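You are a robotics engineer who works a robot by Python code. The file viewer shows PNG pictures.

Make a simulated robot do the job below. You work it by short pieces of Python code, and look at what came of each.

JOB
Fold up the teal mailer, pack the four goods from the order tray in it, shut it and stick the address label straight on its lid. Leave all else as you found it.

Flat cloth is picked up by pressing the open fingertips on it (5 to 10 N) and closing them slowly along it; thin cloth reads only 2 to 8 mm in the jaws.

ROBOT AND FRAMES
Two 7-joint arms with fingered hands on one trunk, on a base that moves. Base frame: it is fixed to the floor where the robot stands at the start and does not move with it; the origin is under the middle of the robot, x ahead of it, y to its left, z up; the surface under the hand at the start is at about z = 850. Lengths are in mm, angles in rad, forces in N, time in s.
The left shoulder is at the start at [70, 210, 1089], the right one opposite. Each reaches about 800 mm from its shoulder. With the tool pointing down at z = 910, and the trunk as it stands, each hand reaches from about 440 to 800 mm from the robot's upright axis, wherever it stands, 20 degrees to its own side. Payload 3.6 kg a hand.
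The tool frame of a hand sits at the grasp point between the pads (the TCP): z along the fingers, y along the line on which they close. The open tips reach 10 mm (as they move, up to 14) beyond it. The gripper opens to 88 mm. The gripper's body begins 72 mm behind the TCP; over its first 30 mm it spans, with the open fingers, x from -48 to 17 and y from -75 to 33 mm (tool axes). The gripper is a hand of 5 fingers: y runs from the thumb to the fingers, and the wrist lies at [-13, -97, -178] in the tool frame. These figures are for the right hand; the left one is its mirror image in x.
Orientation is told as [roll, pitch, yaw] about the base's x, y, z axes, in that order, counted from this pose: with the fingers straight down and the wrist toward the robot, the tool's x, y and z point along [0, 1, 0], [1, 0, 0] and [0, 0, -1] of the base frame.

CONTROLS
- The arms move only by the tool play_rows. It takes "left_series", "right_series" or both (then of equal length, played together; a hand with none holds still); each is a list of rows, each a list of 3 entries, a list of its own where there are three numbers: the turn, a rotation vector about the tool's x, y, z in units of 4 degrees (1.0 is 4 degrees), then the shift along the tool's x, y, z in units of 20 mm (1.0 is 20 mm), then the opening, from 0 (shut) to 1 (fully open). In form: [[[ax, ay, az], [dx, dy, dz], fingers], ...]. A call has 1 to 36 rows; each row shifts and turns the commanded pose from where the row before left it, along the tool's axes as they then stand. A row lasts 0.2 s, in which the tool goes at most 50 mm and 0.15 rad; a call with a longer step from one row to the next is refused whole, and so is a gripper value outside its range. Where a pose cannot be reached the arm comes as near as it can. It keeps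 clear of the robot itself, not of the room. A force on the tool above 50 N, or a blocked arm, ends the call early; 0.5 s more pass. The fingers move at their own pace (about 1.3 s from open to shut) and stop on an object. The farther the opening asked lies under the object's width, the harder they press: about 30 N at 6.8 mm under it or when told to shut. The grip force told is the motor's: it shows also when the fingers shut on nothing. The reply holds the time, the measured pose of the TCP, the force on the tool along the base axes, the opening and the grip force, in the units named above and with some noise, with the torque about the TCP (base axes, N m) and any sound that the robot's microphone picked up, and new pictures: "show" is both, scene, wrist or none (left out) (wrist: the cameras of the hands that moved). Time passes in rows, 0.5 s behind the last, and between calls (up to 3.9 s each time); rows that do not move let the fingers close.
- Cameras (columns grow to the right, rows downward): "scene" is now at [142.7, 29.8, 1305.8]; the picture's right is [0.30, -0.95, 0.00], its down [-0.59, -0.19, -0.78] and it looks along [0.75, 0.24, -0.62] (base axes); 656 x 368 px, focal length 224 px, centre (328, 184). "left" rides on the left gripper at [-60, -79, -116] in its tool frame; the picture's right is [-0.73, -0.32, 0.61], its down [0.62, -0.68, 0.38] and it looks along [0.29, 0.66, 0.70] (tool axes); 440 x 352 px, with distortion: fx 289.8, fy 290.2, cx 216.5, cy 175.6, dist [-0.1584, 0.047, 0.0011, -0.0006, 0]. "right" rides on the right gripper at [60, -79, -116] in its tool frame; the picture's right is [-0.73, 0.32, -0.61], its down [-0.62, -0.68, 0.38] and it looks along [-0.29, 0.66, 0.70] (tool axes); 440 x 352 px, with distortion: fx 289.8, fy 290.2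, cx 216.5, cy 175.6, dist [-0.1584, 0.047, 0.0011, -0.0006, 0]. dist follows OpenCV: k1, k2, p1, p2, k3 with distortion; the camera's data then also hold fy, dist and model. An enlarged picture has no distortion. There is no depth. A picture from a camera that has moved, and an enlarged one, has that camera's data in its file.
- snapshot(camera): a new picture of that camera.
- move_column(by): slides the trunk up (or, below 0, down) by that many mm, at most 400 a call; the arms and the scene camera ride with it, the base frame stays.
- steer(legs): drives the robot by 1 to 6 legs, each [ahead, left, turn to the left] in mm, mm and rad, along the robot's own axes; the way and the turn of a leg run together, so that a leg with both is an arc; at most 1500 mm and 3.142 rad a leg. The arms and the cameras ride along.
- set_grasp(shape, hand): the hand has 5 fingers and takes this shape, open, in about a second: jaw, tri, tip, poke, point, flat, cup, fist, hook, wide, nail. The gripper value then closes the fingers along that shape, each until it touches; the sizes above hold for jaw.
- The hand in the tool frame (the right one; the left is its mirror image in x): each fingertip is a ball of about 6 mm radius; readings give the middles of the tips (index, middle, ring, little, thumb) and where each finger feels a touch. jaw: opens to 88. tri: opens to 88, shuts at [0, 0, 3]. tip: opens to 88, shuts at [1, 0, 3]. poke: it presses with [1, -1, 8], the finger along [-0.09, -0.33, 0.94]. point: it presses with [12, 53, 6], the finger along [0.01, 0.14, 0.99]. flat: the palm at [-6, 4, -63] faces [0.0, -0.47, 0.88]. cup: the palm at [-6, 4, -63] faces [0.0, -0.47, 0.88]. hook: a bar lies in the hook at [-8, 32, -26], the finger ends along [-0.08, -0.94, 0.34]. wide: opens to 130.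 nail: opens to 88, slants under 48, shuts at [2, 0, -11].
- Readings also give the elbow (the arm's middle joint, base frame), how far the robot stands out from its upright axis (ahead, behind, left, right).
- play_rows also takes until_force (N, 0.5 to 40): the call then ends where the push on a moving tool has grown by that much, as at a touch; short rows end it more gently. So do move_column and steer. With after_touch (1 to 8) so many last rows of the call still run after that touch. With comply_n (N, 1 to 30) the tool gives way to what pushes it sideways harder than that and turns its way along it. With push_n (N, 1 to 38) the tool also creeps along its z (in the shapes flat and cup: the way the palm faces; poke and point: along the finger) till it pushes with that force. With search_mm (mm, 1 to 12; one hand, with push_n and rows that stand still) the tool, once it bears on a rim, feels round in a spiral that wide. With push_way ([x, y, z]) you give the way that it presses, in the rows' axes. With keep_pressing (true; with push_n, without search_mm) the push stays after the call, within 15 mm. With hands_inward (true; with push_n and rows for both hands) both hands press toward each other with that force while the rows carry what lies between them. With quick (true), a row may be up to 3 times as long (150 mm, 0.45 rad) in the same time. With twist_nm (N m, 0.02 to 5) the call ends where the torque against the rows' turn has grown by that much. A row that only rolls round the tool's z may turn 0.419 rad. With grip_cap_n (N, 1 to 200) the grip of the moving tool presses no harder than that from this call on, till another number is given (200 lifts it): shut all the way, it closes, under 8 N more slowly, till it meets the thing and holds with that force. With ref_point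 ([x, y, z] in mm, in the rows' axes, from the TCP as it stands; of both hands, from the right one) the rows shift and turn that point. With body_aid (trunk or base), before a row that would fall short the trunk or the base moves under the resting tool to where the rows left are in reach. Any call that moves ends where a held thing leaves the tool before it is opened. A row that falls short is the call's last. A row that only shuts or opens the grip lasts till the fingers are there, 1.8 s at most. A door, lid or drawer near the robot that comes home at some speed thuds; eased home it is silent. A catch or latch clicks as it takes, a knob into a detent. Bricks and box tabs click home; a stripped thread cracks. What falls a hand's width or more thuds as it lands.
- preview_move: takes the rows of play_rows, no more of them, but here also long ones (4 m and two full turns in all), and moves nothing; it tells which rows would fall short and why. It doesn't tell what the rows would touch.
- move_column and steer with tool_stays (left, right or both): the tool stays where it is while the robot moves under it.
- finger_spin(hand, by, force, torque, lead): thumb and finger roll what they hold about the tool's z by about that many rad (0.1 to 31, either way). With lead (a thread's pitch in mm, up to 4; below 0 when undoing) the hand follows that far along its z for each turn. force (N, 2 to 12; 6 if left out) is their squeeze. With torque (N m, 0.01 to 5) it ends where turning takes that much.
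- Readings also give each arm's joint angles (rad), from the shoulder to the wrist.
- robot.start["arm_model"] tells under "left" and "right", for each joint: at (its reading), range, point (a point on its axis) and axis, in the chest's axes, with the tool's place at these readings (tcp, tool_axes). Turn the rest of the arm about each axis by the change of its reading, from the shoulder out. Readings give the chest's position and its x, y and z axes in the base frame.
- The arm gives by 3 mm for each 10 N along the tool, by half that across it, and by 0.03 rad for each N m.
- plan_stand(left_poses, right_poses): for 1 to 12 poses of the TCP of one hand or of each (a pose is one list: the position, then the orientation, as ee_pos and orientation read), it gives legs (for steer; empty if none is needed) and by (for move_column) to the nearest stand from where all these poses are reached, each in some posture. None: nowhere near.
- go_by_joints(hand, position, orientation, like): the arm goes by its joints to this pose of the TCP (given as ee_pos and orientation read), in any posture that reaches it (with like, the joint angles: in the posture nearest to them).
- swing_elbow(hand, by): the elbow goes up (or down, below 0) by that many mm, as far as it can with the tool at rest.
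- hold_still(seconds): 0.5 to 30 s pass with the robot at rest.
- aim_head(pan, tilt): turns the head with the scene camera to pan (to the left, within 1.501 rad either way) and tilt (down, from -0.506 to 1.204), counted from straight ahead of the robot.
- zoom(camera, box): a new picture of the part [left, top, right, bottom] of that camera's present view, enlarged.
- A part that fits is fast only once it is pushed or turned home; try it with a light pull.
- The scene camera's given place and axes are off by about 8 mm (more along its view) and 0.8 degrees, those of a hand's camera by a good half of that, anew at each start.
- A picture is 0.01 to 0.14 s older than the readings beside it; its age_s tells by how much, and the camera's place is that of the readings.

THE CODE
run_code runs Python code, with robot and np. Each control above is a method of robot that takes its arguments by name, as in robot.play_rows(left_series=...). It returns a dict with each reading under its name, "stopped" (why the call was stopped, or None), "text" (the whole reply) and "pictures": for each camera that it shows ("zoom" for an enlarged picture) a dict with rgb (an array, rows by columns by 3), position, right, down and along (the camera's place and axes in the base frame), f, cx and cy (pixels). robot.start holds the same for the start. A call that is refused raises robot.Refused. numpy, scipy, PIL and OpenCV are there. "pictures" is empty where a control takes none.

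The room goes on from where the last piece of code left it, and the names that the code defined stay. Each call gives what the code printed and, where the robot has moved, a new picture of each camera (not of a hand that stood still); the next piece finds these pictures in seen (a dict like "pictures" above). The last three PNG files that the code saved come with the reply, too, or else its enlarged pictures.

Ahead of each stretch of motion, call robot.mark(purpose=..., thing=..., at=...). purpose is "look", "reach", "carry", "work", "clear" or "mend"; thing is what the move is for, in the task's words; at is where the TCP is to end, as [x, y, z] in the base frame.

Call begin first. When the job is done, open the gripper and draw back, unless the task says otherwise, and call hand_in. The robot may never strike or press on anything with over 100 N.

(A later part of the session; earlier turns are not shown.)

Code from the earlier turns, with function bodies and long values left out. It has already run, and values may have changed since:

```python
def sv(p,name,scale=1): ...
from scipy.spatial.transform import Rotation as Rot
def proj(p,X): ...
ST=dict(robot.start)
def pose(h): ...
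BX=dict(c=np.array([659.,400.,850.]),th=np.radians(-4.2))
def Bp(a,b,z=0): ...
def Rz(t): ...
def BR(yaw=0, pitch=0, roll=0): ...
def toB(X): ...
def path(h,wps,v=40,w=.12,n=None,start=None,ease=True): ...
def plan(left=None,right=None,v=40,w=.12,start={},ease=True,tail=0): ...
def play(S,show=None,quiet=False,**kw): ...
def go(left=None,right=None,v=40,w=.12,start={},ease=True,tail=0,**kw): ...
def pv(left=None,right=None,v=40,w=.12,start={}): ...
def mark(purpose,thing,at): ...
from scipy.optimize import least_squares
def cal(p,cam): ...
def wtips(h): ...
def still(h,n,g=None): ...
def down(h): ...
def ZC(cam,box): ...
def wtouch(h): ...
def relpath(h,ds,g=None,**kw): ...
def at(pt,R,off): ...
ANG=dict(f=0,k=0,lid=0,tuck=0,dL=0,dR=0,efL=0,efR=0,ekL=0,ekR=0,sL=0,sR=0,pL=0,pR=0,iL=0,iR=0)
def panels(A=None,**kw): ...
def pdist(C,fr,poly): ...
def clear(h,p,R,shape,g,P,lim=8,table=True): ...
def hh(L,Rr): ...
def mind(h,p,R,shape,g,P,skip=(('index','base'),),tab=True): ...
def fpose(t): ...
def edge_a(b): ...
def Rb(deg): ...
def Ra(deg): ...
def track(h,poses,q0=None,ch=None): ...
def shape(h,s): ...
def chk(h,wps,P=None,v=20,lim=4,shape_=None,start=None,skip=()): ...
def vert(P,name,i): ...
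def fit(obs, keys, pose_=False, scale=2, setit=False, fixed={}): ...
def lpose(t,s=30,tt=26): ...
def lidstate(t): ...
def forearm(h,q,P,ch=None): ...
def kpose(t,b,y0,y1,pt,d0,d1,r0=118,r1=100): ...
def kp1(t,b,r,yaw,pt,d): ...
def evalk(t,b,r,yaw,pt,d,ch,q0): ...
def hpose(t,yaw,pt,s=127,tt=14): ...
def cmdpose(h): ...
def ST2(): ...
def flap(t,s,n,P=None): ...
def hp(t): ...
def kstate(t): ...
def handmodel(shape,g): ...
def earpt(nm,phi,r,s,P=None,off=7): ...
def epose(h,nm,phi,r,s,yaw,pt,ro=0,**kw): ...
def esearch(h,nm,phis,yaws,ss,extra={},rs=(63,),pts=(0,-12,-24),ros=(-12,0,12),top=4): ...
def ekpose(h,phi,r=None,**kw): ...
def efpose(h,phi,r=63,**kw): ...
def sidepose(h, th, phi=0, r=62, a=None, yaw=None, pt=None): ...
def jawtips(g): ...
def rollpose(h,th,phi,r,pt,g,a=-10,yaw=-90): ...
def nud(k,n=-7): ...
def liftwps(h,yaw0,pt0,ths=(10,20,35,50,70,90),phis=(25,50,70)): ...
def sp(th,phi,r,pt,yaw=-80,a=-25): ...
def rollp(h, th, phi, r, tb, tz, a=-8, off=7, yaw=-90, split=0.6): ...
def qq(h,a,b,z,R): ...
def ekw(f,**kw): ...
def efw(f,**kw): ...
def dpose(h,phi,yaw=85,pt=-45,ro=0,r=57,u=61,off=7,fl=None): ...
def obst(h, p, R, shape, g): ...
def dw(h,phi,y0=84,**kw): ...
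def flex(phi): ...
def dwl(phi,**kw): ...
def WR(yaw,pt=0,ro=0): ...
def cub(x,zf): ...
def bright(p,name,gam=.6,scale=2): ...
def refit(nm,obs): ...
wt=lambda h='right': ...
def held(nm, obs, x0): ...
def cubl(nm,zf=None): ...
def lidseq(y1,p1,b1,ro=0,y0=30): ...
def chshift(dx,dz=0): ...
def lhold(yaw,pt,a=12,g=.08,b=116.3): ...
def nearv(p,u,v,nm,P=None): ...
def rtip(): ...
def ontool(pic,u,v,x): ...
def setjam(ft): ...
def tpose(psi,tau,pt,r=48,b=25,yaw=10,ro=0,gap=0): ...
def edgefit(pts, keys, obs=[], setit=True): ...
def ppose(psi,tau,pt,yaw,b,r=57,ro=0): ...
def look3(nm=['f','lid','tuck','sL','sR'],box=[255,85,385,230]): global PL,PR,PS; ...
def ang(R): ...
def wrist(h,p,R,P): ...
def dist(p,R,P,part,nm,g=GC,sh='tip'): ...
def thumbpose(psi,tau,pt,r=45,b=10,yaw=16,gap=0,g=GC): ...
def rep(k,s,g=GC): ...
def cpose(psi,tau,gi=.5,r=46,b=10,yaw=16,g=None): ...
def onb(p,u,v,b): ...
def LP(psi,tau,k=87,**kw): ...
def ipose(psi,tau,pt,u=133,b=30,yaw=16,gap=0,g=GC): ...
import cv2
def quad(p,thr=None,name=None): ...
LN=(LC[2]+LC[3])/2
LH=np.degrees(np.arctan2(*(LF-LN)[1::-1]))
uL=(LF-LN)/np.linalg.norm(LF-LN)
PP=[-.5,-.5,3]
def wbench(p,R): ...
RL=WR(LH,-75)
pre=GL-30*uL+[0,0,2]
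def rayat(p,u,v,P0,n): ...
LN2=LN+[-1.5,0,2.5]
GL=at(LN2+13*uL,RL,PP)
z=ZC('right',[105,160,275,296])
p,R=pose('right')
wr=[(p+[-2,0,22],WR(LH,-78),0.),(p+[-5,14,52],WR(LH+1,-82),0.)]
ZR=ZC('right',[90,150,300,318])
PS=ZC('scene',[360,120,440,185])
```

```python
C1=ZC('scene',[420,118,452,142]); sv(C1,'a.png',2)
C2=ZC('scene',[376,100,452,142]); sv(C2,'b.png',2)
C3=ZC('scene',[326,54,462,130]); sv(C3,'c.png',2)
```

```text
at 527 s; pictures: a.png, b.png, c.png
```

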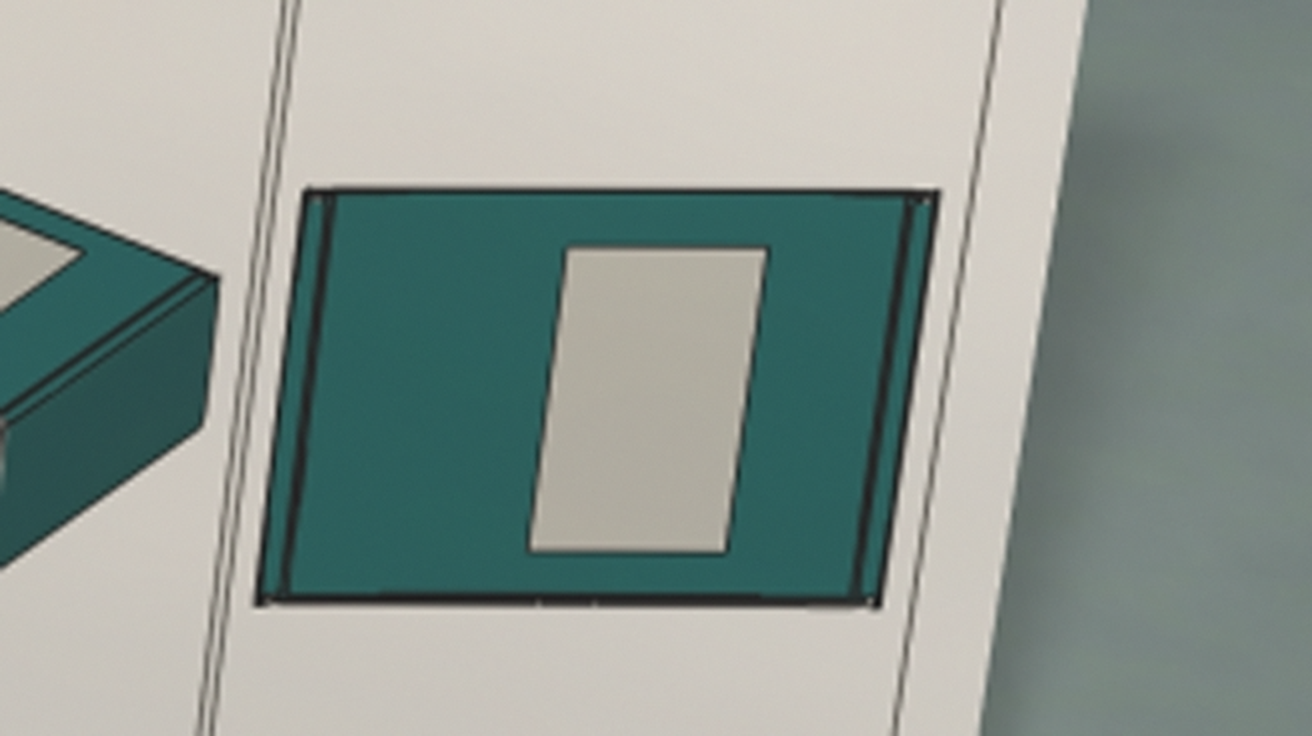

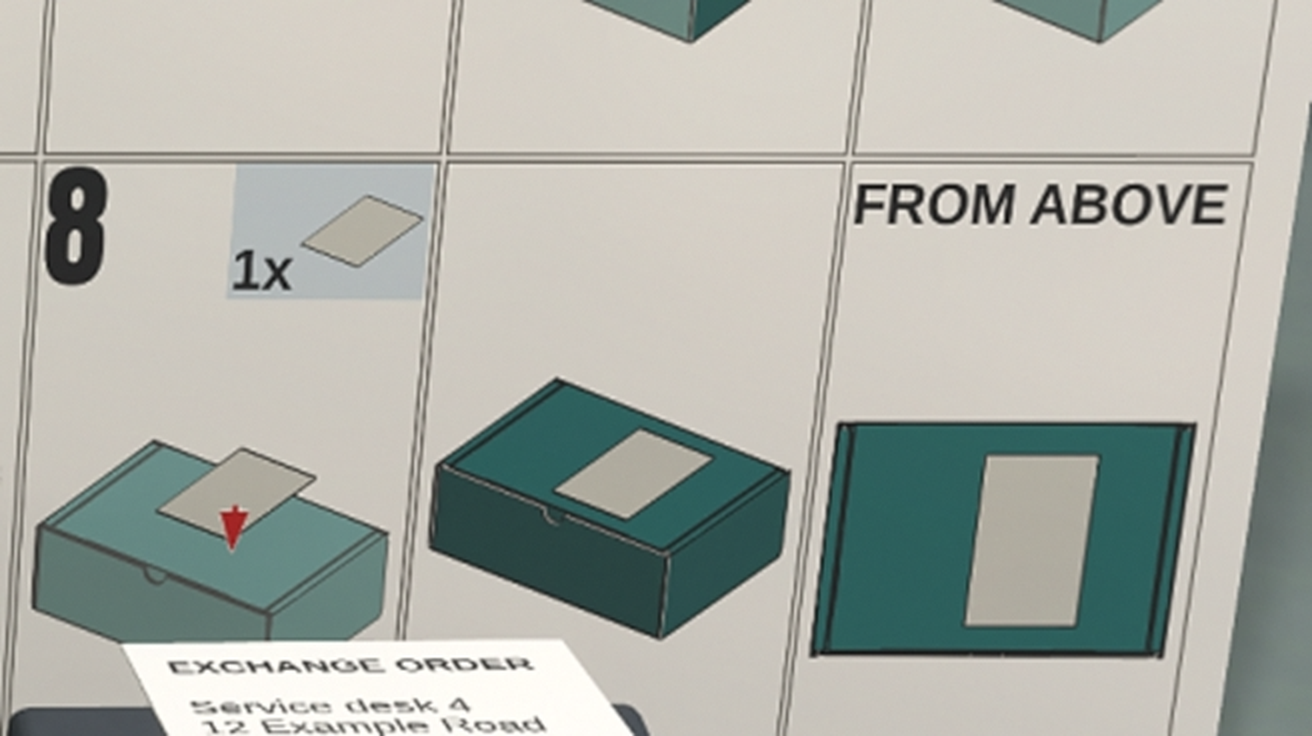

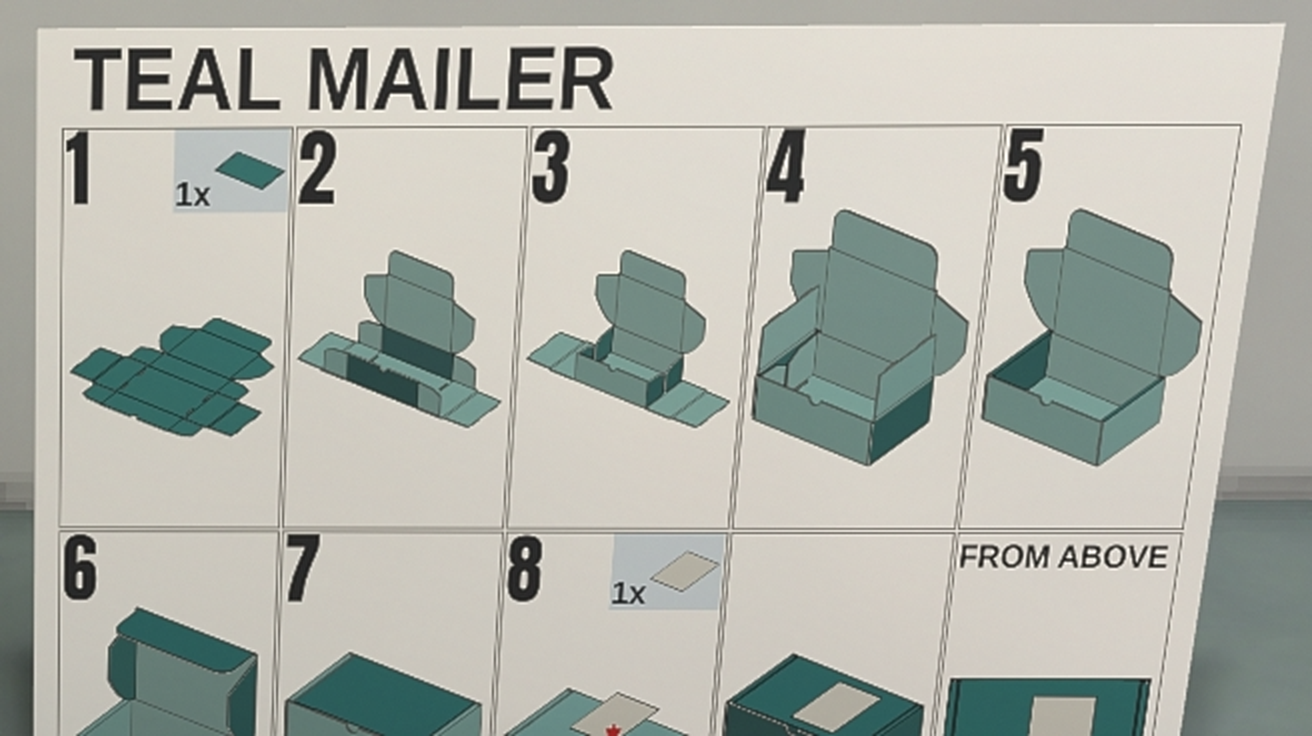

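```python
Hc=cv2.getPerspectiveTransform(np.float32([(306,190),(938,190),(878,606),(258,605)]),np.float32([(78,119),(78,-119),(-78,-119),(-78,119)]))
Lc=cv2.perspectiveTransform(np.float32([[(567,248),(768,248),(727,552),(529,551)]]),Hc)[0]; print(Lc.round(1),Lc.mean(0))
LL,LW=114.3,76.1
LCORN=np.array([[LL/2,LW/2,0],[LL/2,-LW/2,0],[-LL/2,-LW/2,0],[-LL/2,LW/2,0]])  # FL FR NR NL
def labfit(obs,x0):
    # x: centre (3), yaw, pitch(down +), roll ; obs (pic,u,v,corner) at scale 2
    Rl=lambda x:Rot.from_euler('ZYX',x[3:],degrees=True).as_matrix()
    def f(x):
        r=[]
        for p,u,v,i in obs:
            X=x[:3]+Rl(x)@LCORN[i]; r+=list((proj(p,X)-np.array([u,v])/2)*((X-p['position'])@p['along'])/p['f'])
        return np.array(r)
    s=least_squares(f,x0,loss='soft_l1'); print('label',s.x.round(1),'res',np.linalg.norm(f(s.x).reshape(-1,2),axis=1).round(1)); return s.x[:3],Rl(s.x)
p,R=pose('right')
c,Rl=labfit([(PS,463,191,0),(PS,753,190,1),(PS,569,401,3),(ZR,354,144,3),(ZR,33,381,0),(ZR,346,587,1)],np.r_[p+[47,0,-10],-2,12,0])
cT=R.T@(c-p); RT=R.T@Rl; print('in tool',cT.round(1),[(R.T@(c+Rl@k-p)).round(1) for k in LCORN], p, ang(R), np.degrees(BX['th']))
c,Rl=labfit([(PS,463,191,0),(PS,753,190,1),(PS,569,401,3)],np.r_[p+[47,0,-10],-2,12,0])
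c,Rl=labfit([(ZR,354,144,3),(ZR,33,381,0),(ZR,346,587,1)],np.r_[p+[47,0,-10],-2,12,0])
```

```text
[[ 56.6  17.8]
 [ 56.6 -58.1]
 [-57.5 -58.3]
 [-57.2  17.5]] [ -0.39 -20.28]
label [601.9 -10.7 982.9  -1.6  10.3   0.6] res [1.1 1.3 1.2 1.2 1.3 0.9]
in tool [-0.1 -3.4 47. ] [array([ 38.1,  -5.5, 104. ]), array([-38. ,  -6.3, 104.2]), array([-38.4,  -1.3, -10. ]), array([ 37.7,  -0.5, -10.2])] [555.8  -9.1 992.7] (-3.1, -82.2) 1.3354264659602693
label [603.1  -9.9 982.1  -1.6  10.3   0.8] res [0. 0. 0.]
label [603.1 -12.1 983.7  -1.6  10.6   0.4] res [0. 0. 0.]
at 527 s; pictures: none, as the robot has not moved
```

```python
LA,LB=2.0,-20.3
zlid=lambda a:79.6-(80-a)*3.6/150
def labpose(h,slope=11.2,da=0,db=0,dyaw=0):
    Rl_=Rz(BX['th']+np.radians(dyaw))@Rot.from_euler('y',slope,degrees=True).as_matrix(); R_=Rl_@RT.T
    far=Bp(LA+LL/2+da,LB+db,zlid(LA+LL/2)+h); return far-R_@(cT+RT@np.array([LL/2,0,0])),R_
ANG.update(lid=180-ANG['k']+1.4,tuck=88); P=panels()
for h in(8,0):
    g_=labpose(h); print(toB(g_[0]).round(1),ang(g_[1]),clear('right',g_[0],g_[1],'tri',0.,P,lim=12),wbench(*g_),wrist('right',*g_,P))
g_=labpose(8); p,R=pose('right')
wr=[(np.array([556,90,990.]),WR(0,-82),0.),(g_[0]+[0,-25,12],g_[1],0.),(g_[0],g_[1],0.)]
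r=pv(right=wr+[(*labpose(0),0.)])
if 'every row' in r['text']:
    mark('carry','address label',g_[0])
    r=go(right=wr,v=26,tail=2)
    print(ST['right_fingertips'],pose('right')[0],g_[0])
    PS=ZC('scene',[264,138,366,208]); sv(PS,'a.png',2)
    ZR=ZC('right',[90,150,300,318]); bright(ZR,'b.png',.6)
    ZL=ZC('left',[220,50,440,226]); sv(ZL,'c.png',2)
```

```text
[-42.9 -20.  108.7] (-0.2, -81.3) [('thumb2', 'f', 7)] [45, 44, 35] ((61, 'f'), -10)
[-42.9 -20.  100.7] (-0.2, -81.3) [('thumb', 'f', 7), ('thumb', 'lid', 9), ('thumb', 'tuck', 9), ('thumb2', 'f', 0), ('thumb2', 'lid', 5), ('thumb2', 'tuck', 5)] [42, 39, 29] ((61, 'f'), -18)
7 rows: every row is in reach
right fingertips at the last pose, as now bent (base frame): [[563.0, 217.0, 954.0], [564.0, 202.0, 954.0], [506.0, 188.0, 957.0], [502.0, 178.0, 956.0], [561.0, 210.0, 946.0]]
t 530.1 stopped: None {'left_mean force': [-0.1, 0.08, 0.08], 'right_mean force': [0.24, 0.28, 0.02], 'right_touch': [[6.0, -0.8, 2.5], [-7.7, -2.3, 3.1], None, None, [-0.2, -2.0, 1.8]], "right joints allow a turn about the tool's z of": [1.047, -3.665]}
r B [-43.5 -22.2 111.3] rpy [ -3.4 -81.3   3.6] F [-0.2  0.3 -0.3] w 0.1 g 7.7 mar [1.86 0.66 1.28 1.02 1.47 0.24 1.13] {'right_touch': [[6.0, -0.8, 2.5], [-7.7, -2.3, 3.1], None, None, [-0.2, -2.0, 1.8]]}
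[[7.6, 1.9, 3.1], [-7.5, 2.6, 2.3], [-21.4, -4.0, -55.2], [-31.7, -5.3, -58.6], [0.2, -6.4, 1.1]] [558.9 209.1 961.3] [559.47 211.27 958.68]
at 530 s; pictures: scene, right, a.png, b.png, c.png
```

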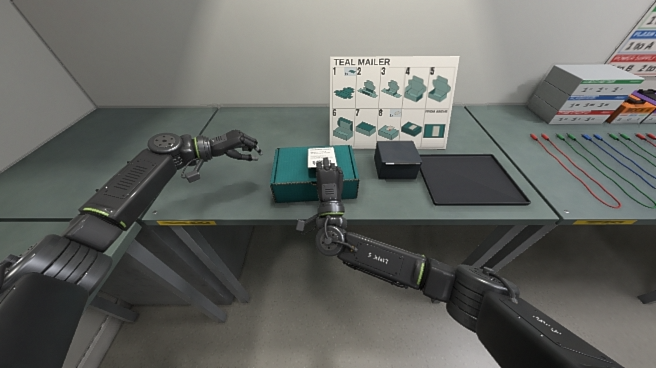

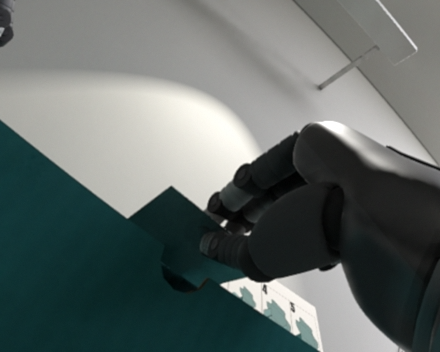

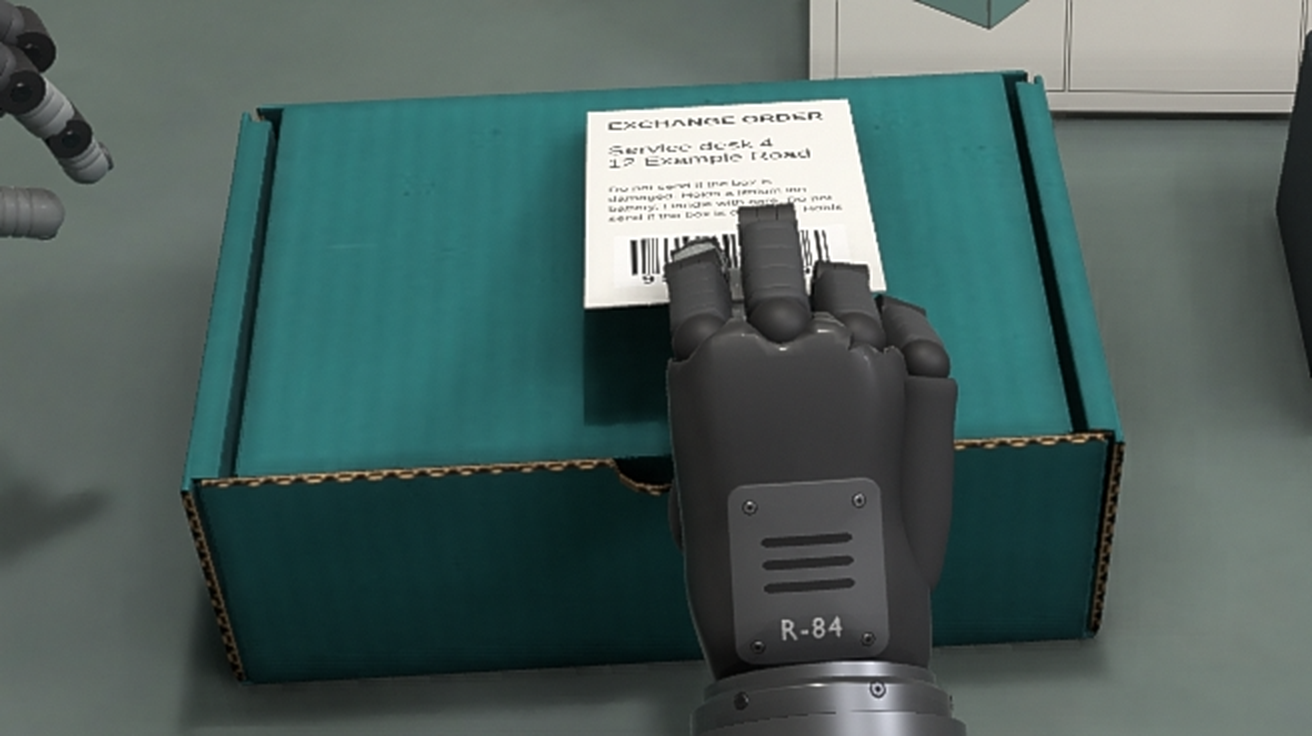

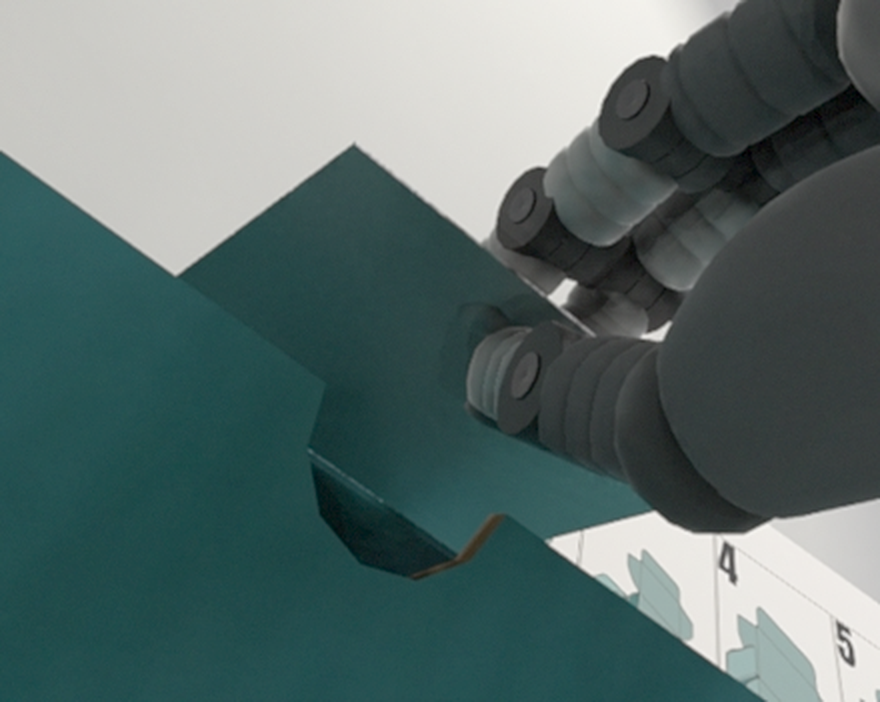

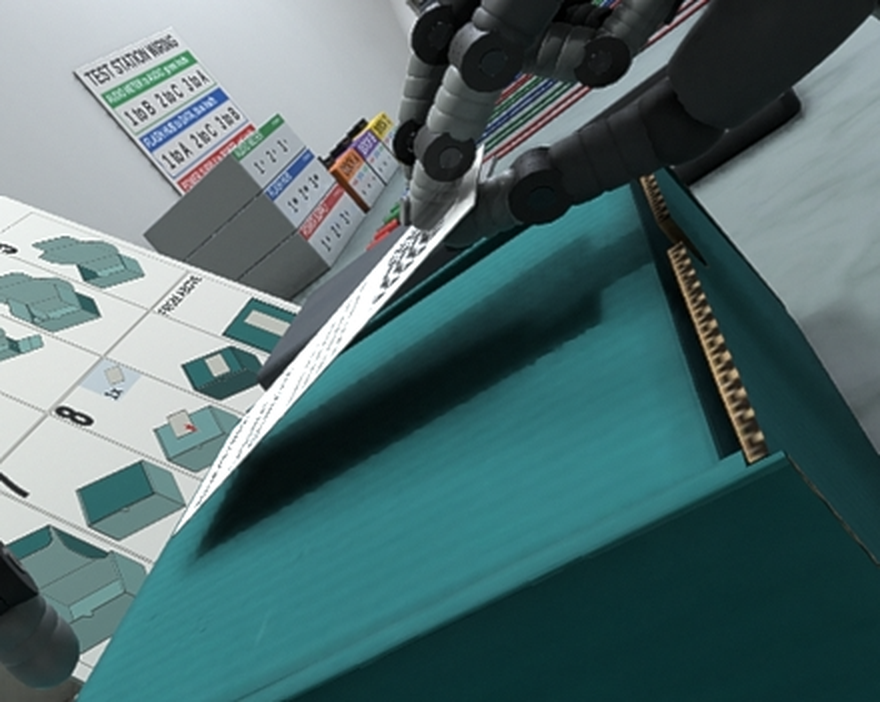

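```python
obs=[(PS,203,483,'f',1),(PS,1106,437,'f',2),(PS,249,682,'f',0),(PS,1086,637,'f',3),(PS,186,492,'sL',2),(PS,247,117,'sL',1),(PS,1039,80,'sR',2),(PS,1121,443,'sR',1),(PS,284,110,'lid',3),(PS,1003,75,'lid',0),(ZL,787,457,'sL',2)]
fit(obs,[],pose_=True,setit=True)
p,R=pose('right')
x0=np.r_[p+R@cT,1.3,11,0]
for ob in([(PS,587,112,0),(PS,848,99,1),(PS,584,308,3)],[(PS,587,112,0),(PS,848,99,1),(PS,584,308,3),(ZL,175,535,0),(ZL,476,200,3),(ZL,484,146,2),(ZR,354,145,3)]):
    c,Rl=labfit(ob,x0); print([toB(c+Rl@k).round(1) for k in LCORN])
print('by hand',[toB(p+R@(cT+RT@k)).round(1) for k in LCORN], np.degrees(BX['th']))
print(clear('right',p,R,'tri',0.,panels(),lim=14))
# left presser
def lpress(a,b,z,yaw=-55,pt=-30,g=.08): R_=BR(yaw,pt); return at(Bp(a,b,z+7),R_,[0,-6.5-44*g,2]),R_
print(ST['left_fingertips'],toB(pose('left')[0]),ang(pose('left')[1]))
gR=labpose(0)
for yaw,pt in((-62,-36),(-55,-30),(-48,-30),(-55,-40)):
    l=lpress(46,-20,82.5,yaw,pt); print(yaw,pt,toB(l[0]).round(),clear('left',*l,'tip',.08,panels(),lim=15),hh((*l,'tip',.08),(*gR,'tri',0.)),wrist('left',*l,panels()),obst('left',*l,'tip',.08),track('left',[l])[0])
```

```text
{} pose [-0.06 -0.02 -0.01] res mm [0.1 0.3 1.6 0.9 0.8 0.8 0.7 0.8 0.8 0.9 0.2]
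label [606.3 210.7 949.4   1.7  11.9   0. ] res [0. 0. 0.]
[array([59.6, 16.8, 87.7]), array([ 60.1, -59.3,  87.6]), array([-51.7, -60. , 111.2]), array([-52.2,  16.1, 111.3])]
label [605.8 210.4 949.9   2.2  12.1   0.2] res [0.3 0.2 0.7 0.5 0.5 1.  0. ]
[array([58.8, 17. , 88.1]), array([ 59.9, -59.1,  87.8]), array([-51.9, -60.8, 111.7]), array([-53. ,  15.3, 112. ])]
by hand [array([58.4, 16.2, 89.9]), array([ 58.8, -59.9,  89.7]), array([-53.3, -60.6, 111.8]), array([-53.7,  15.5, 112. ])] 1.3253230486872138
[('thumb2', 'f', 10)]
[[-0.5, 8.8, 3.4], [6.8, -3.4, -38.6], [20.8, -6.1, -45.8], [30.9, -7.2, -52.3], [1.0, -10.3, 2.6]] [  6.01 157.15 114.9 ] (-68.6, -42.2)
-62 -36 [ 49. -26.  97.] [('thumb', 'lid', 0), ('thumb2', 'lid', 0)] (54, 'thumb2', 'index') ((49, 'lid'), 126) {'disp': 170, 'card': 81} [(0.74, 2, 0, 0.0)]
-55 -30 [ 50. -26.  96.] [('thumb', 'lid', 3), ('thumb2', 'lid', 3), ('index', 'lid', 14)] (46, 'cam', 'index2') ((60, 'lid'), 137) {'disp': 170, 'card': 80} [(0.81, 2, 0, 0.0)]
-48 -30 [ 51. -26.  96.] [('thumb', 'lid', 3), ('thumb2', 'lid', 3), ('index', 'lid', 14)] (31, 'cam', 'index2') ((60, 'lid'), 137) {'disp': 171, 'card': 83} [(0.87, 2, 0, 0.0)]
-55 -40 [ 50. -25.  97.] [('thumb', 'lid', -2), ('thumb2', 'lid', -2)] (46, 'thumb2', 'index') ((39, 'iL'), 118) {'disp': 172, 'card': 88} [(0.81, 2, 0, 0.0)]
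at 530 s; pictures: none, as the robot has not moved
```

```python
p,R=pose('right'); far=Bp(59.5,-21.2,88.0)
Rm=Rz(np.radians(-.5))@Rz(BX['th'])@Rot.from_euler('y',1.3,degrees=True).as_matrix()@Rz(-BX['th'])
far2=Bp(59.3,-20.3,zlid(59.3)+.2); pR=far2+Rm@(p-far); RR=Rm@R
print(toB(pR).round(1),clear('right',pR,RR,'tri',0.,panels(),lim=8))
l=lpress(45,-20,82.6,-60,-14); print(toB(l[0]).round(),clear('left',*l,'tip',.08,panels(),lim=15),hh((*l,'tip',.08),(pR,RR,'tri',0.)),obst('left',*l,'tip',.08))
wl=[(Bp(25,80,128),BR(-64,-30),.08),(l[0]+[0,12,18],BR(-60,-16),.08),(l[0]+[0,0,6],l[1],.08)]
T=chk('left',wl,lim=8); print(min(hh((t[0],t[1],'tip',.08),(p,R,'tri',0.)) for t in T))
r=pv(left=wl,right=[(pR,RR,0.)])
if 'every row' in r['text']:
    mark('carry','address label',pR)
    r=go(left=wl,right=[(pR,RR,0.)],v=26,tail=1)
    print(toB(wtips('left')[4]),toB(wtips('left')[0]))
    PS=ZC('scene',[264,138,366,208]); sv(PS,'a.png',2)
    ZL=ZC('left',[150,110,400,310]); sv(ZL,'c.png',2)
```

```text
[-43.1 -20.4 104.9] [('thumb2', 'f', 5)]
[ 50. -28.  94.] [('thumb', 'lid', 5), ('thumb2', 'lid', 10), ('index', 'lid', 9)] (54, 'thumb2', 'index') {'disp': 167, 'card': 68}
left 11 []
(55, 'thumb2', 'index')
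6 rows: every row is in reach
left fingertips at the last pose, as now bent (base frame): [[655.0, 195.0, 946.0], [650.0, 218.0, 984.0], [660.0, 229.0, 990.0], [667.0, 237.0, 996.0], [646.0, 212.0, 942.0]]
right fingertips at the last pose, as now bent (base frame): [[564.0, 219.0, 955.0], [564.0, 204.0, 956.0], [506.0, 190.0, 960.0], [502.0, 180.0, 960.0], [562.0, 212.0, 948.0]]
t 532.4 stopped: None {'left_touch': [None, None, None, None, [-1.7, -13.0, 10.8]], 'right_touch': [[6.8, -1.4, 2.6], [-7.3, -2.5, 2.7], None, None, [0.0, -1.6, 1.5]], "left joints allow a turn about the tool's z of": [0.349, -0.175], "right joints allow a turn about the tool's z of": [1.047, -3.665]}
l B [ 48.8 -28.8  96.1] rpy [ -0.1 -13.5 -60.1] F [-0.1  0.4  0.7] w 5.9 g 0.0 mar [1.58 0.69 1.18 0.83 1.03 0.64 2.37] {'left_touch': [None, None, None, None, [-1.7, -13.0, 10.8]]}
r B [-42.6 -18.9 102.4] rpy [ -3.1 -80.3   2.7] F [ 0.8 -0.   0.2] w 0.1 g 8.3 mar [1.87 0.64 1.26 1.04 1.48 0.23 1.13] {'right_touch': [[6.8, -1.4, 2.6], [-7.3, -2.5, 2.7], None, None, [0.0, -1.6, 1.5]]}
[ 44.11 -19.99  91.44] [ 53.05 -37.15  94.85]
at 532 s; pictures: scene, right, left, a.png, c.png
```

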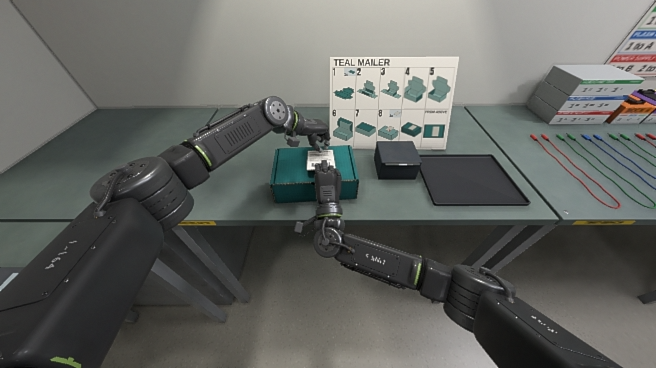

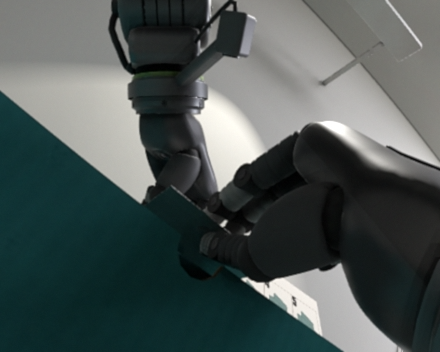

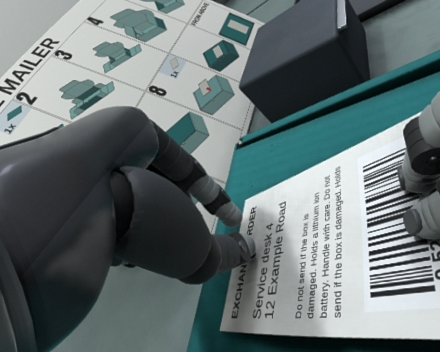

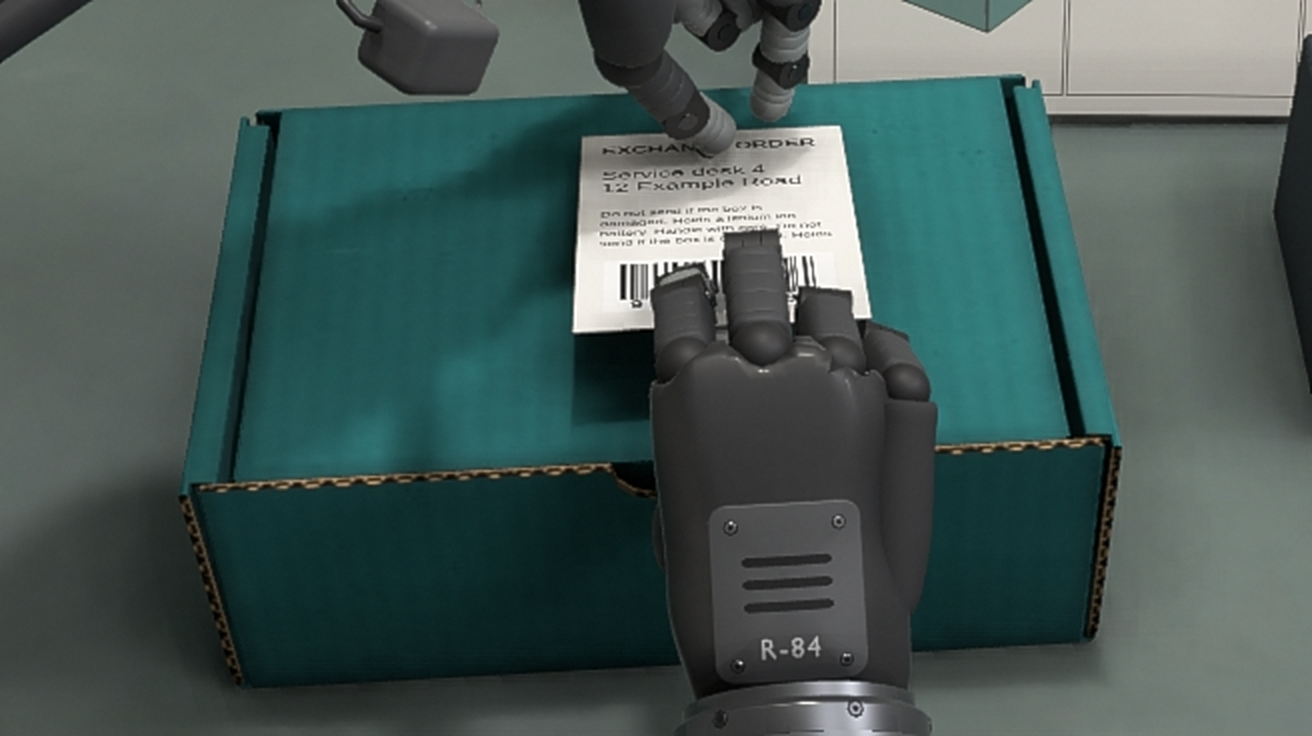

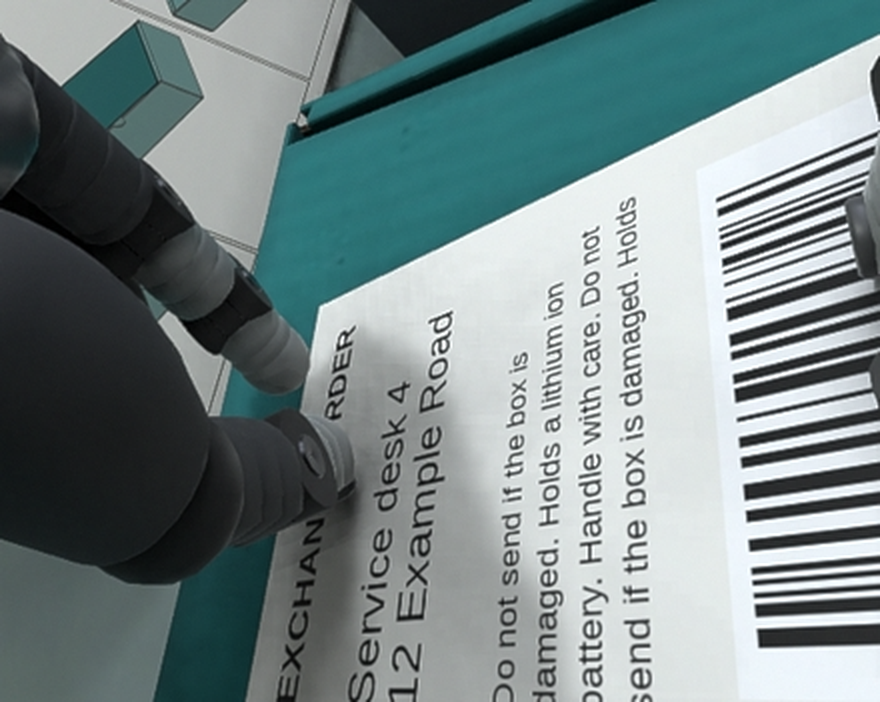

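```python
def relbox(PS,obs):
    fit(obs,[],pose_=True,setit=True)
relbox(PS,[(PS,201,487,'f',1),(PS,1103,441,'f',2),(PS,247,686,'f',0),(PS,1083,641,'f',3),(PS,184,496,'sL',2),(PS,245,121,'sL',1),(PS,1036,84,'sR',2),(PS,1118,447,'sR',1),(PS,282,114,'lid',3),(PS,1000,79,'lid',0)])
p,R=pose('right'); c,Rl=labfit([(PS,582,137,0),(PS,840,125,1),(PS,573,333,3)],np.r_[p+R@cT,1.3,12,0]); print([toB(c+Rl@k).round(1) for k in LCORN],np.degrees(BX['th']))
print('image slopes: label far',np.degrees(np.arctan2(12,258)),'lid rear',np.degrees(np.arctan2(35,718)))
```

```text
{} pose [0.07 0.09 0.01] res mm [0.2 0.4 1.8 0.9 1.  0.8 0.6 0.9 0.8 0.8]
label [607.7 213.  941.    1.1  12.1  -0.1] res [0. 0. 0.]
[array([61.4, 18.3, 78.9]), array([ 61.1, -57.8,  79.1]), array([-50.7, -57.3, 103. ]), array([-50.3,  18.8, 102.9])] 1.3309140172394571
image slopes: label far 2.6630007660671433 lid rear 2.790760662463617
at 532 s; pictures: none, as the robot has not moved
```

```python
mark('work','address label (pin it)',pose('left')[0]+[0,0,-3])
r=play(still('left',4),push_n=4.5,push_way=down('left'),keep_pressing=True)
mark('clear','address label',pose('right')[0]+[-28,0,12])
r=relpath('right',[(-1,0,2),(-4,0,2.5),(-7,0,1.5),(-8,0,2),(-7,0,4)],g=[.1,.1,.12,.12,.12],grip_cap_n=200)
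print(ST['left_force'],ST['right_fingertips'],toB(wtips('left')[4]))
PS=ZC('scene',[264,138,366,208]); sv(PS,'a.png',2)
PL=cal(robot.snapshot(camera='left')['pictures']['left'],'left'); sv(PL,'b.png',2)
```

```text
t 533.4 stopped: None {'left_mean force': [0.06, 0.28, 2.38], 'left_still pressing with': 4.5, 'left_touch': [None, None, None, None, [-3.7, -12.3, 9.5]], 'right_mean force': [-0.56, 0.24, -0.53], 'right_touch': [[6.6, -2.1, 3.1], [-8.1, -1.9, 2.8], None, None, [-1.5, -1.7, 1.6]], "left joints allow a turn about the tool's z of": [0.349, -0.175]}
l B [ 49.  -28.7  97.1] rpy [ -0.1 -13.5 -60.1] F [0.9 0.4 4.1] w 6.4 g 0.2 mar [1.58 0.69 1.18 0.83 1.03 0.64 2.36] {'left_touch': [None, None, None, None, [-3.7, -12.3, 9.5]]}
t 535.8 stopped: None {'left_still pressing with': 4.5, 'left_touch': [None, None, None, None, [-3.4, -12.3, 10.0]], "right joints allow a turn about the tool's z of": [0.873, -3.316]}
r B [-69.  -19.1 115.3] rpy [ -3.1 -80.3   2.9] F [-0.8 -1.1 -0.3] w 12.2 g 0.1 mar [1.79 0.67 1.31 0.9  1.46 0.24 1.24] {}
[-0.2, 1.3, 3.2] [[7.6, 11.6, 3.6], [-8.0, 10.8, 2.9], [-21.1, -5.5, -46.8], [-31.0, -7.3, -51.9], [0.0, -11.8, 2.9]] [ 44.36 -19.81  86.78]
at 536 s; pictures: scene, right, left, a.png, b.png
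```

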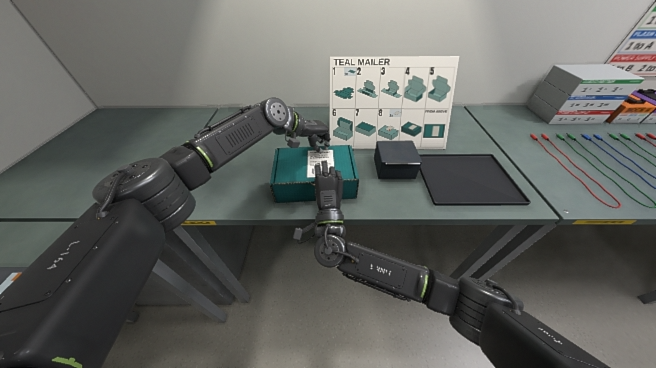

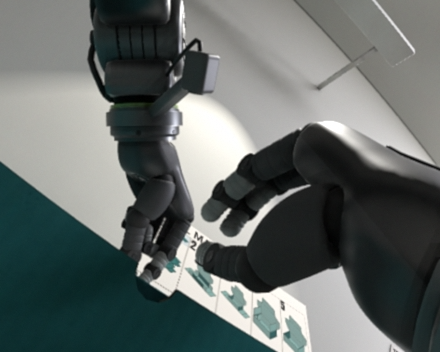

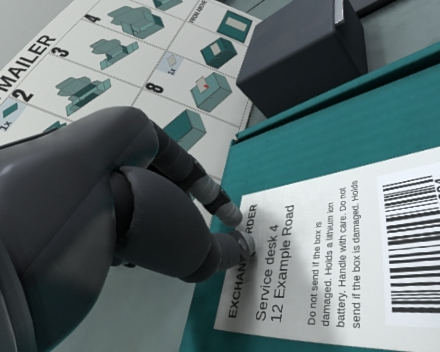

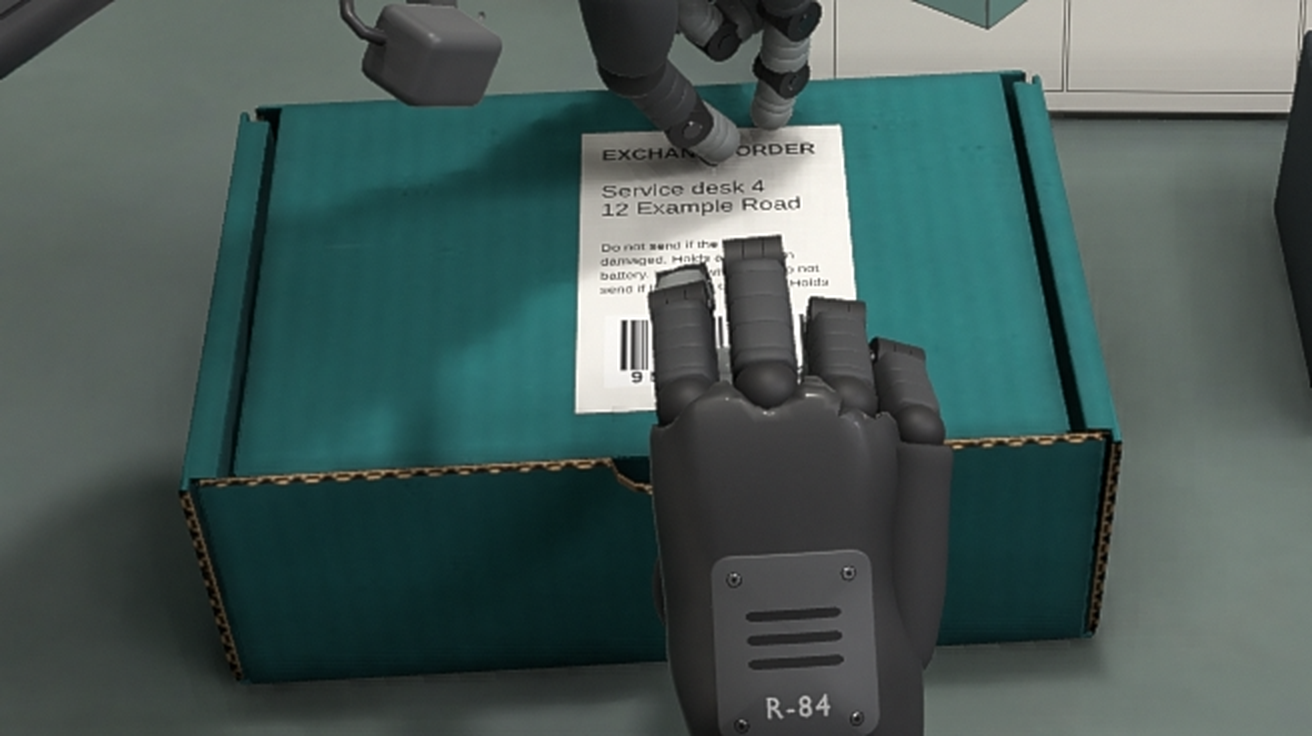

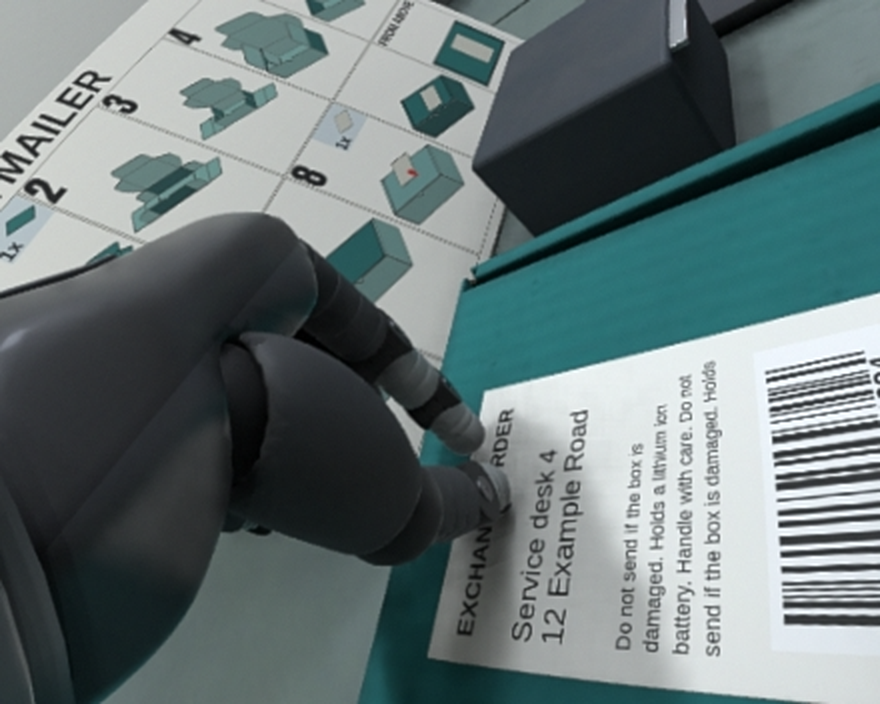

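```python
pL,RLf=cmdpose('left')
Rp=BR(2,-1); top=Bp(3,-19.6,zlid(3)+9.6)
wl=[(pL+[0,0,14],RLf,.08),(Bp(25,70,135),BR(-56,-20),.4),(Bp(-30,200,160),BR(-45,-28),1.),(Bp(-90,270,165),BR(-35,-30),1.)]
wr=[(Bp(-66,-22,128),BR(3,-62),.14),(Bp(-35,-22,125),BR(3,-25),.16),(top+[0,0,7],Rp,.16)]
S_=plan(wl,wr,v=34,w=.12,start={'left':(pL,RLf)}); n=len(S_['left_series'])
TL=path('left',wl,34,.12,n=n,start=(pL,RLf)); TRr=path('right',wr,34,.12,n=n)
print(n,[hh((a_[0],a_[1],'tip',a_[2]),(b_[0],b_[1],'tri',b_[2]))[0] for a_,b_ in zip(TL,TRr)])
chk('right',wr,lim=5); chk('left',wl,lim=5,start=(pL,RLf)); print([obst('left',t[0],t[1],'tip',t[2])['card'] for t in TL])
r=robot.preview_move(**S_); print(r['text'][:200])
for g in(.16,.5,.85): print(g,clear('right',top,Rp,'tri',g,panels(),lim=6))
pv(right=wr+[(top,Rp,.16)])
```

```text
13 [57, 65, 88, 99, 105, 117, 130, 145, 163, 180, 178, 183, 188]
right 15 []
left 19 []
[69, 78, 103, 135, 157, 178, 200, 224, 249, 276, 306, 337, 352]
every row is in reach
left fingertips at the last pose, as now bent (base frame): [[512.0, 494.0, 1014.0], [490.0, 518.0, 1045.0], [493.0, 533.0, 1050.0], [495.0, 543.0, 1055.0], [499.0, 503.0, 1007.0
0.16 [('thumb', 'lid', 1), ('index', 'lid', 1), ('others', 'lid', 1)]
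0.5 [('thumb', 'lid', 1), ('index', 'lid', 1), ('others', 'lid', 1)]
0.85 [('thumb', 'lid', 1), ('index', 'lid', 1), ('others', 'lid', 1)]
13 rows: every row is in reach
right fingertips at the last pose, as now bent (base frame): [[616.0, 221.0, 934.0], [617.0, 205.0, 935.0], [600.0, 191.0, 985.0], [599.0, 181.0, 990.0], [593.0, 211.0, 935.0]]
at 536 s; pictures: scene
```

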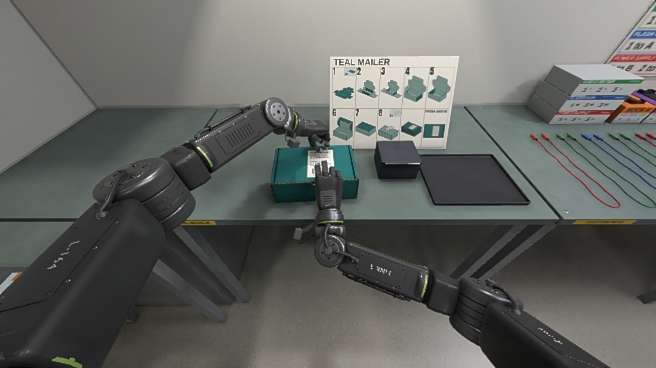

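```python
mark('reach','address label (press it on)',top)
r=play(S_)
mark('work','address label (press it on)',top)
r=go(right=[(pose('right')[0]+[0,0,-14],)],v=4,ease=False,until_force=3,quiet=True); print(r['stopped'])
r=play(still('right',6),push_n=11)
print(wtouch('right'))
PS=ZC('scene',[264,138,366,208]); sv(PS,'a.png',2)
```

```text
t 538.8 stopped: None {"left joints allow a turn about the tool's z of": [0.0, 0.0], "right joints allow a turn about the tool's z of": [0.873, -1.396]}
l B [-92.  270.  160.2] rpy [ -0.2 -30.5 -34.7] F [-0.7  0.4 -0.6] w 81.9 g 0.0 mar [1.77 1.08 1.25 0.56 1.1  1.1  2.72] {}
r B [  2.8 -19.7  94.2] rpy [-0.2 -0.7  1.8] F [-0.3  1.  -0.5] w 15.0 g 0.0 mar [1.7  0.52 1.39 1.16 2.22 0.06 2.11] {}
stopped in row 4 (right hand): the force on the tool changed by as much as was asked; the commanded pose now lies on the row's line, as far along as the tool got
t 542.5 stopped: None {'left_mean force': [-0.05, -0.05, -0.01], 'right_mean force': [0.93, 0.47, 10.37], 'right_touch': [[6.4, 14.0, 10.2], [-10.3, 11.1, 10.0], None, None, [2.9, -16.3, 10.6]], "right joints allow a turn about the tool's z of": [0.873, -1.396]}
r B [  1.8 -19.3  87.3] rpy [-0.1 -1.1  1.8] F [ 1.   0.6 11.9] w 12.6 g 0.1 mar [1.67 0.54 1.32 1.17 2.18 0.11 2.07] {'right_touch': [[6.4, 14.0, 10.2], [-10.3, 11.1, 10.0], None, None, [2.9, -16.3, 10.6]]}
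[array([ 15.8, -12.5,  77.4]), array([ 13.4, -29.2,  77.5]), None, None, array([-14.4, -16.9,  76.4])]
at 543 s; pictures: scene, right, left, a.png
```

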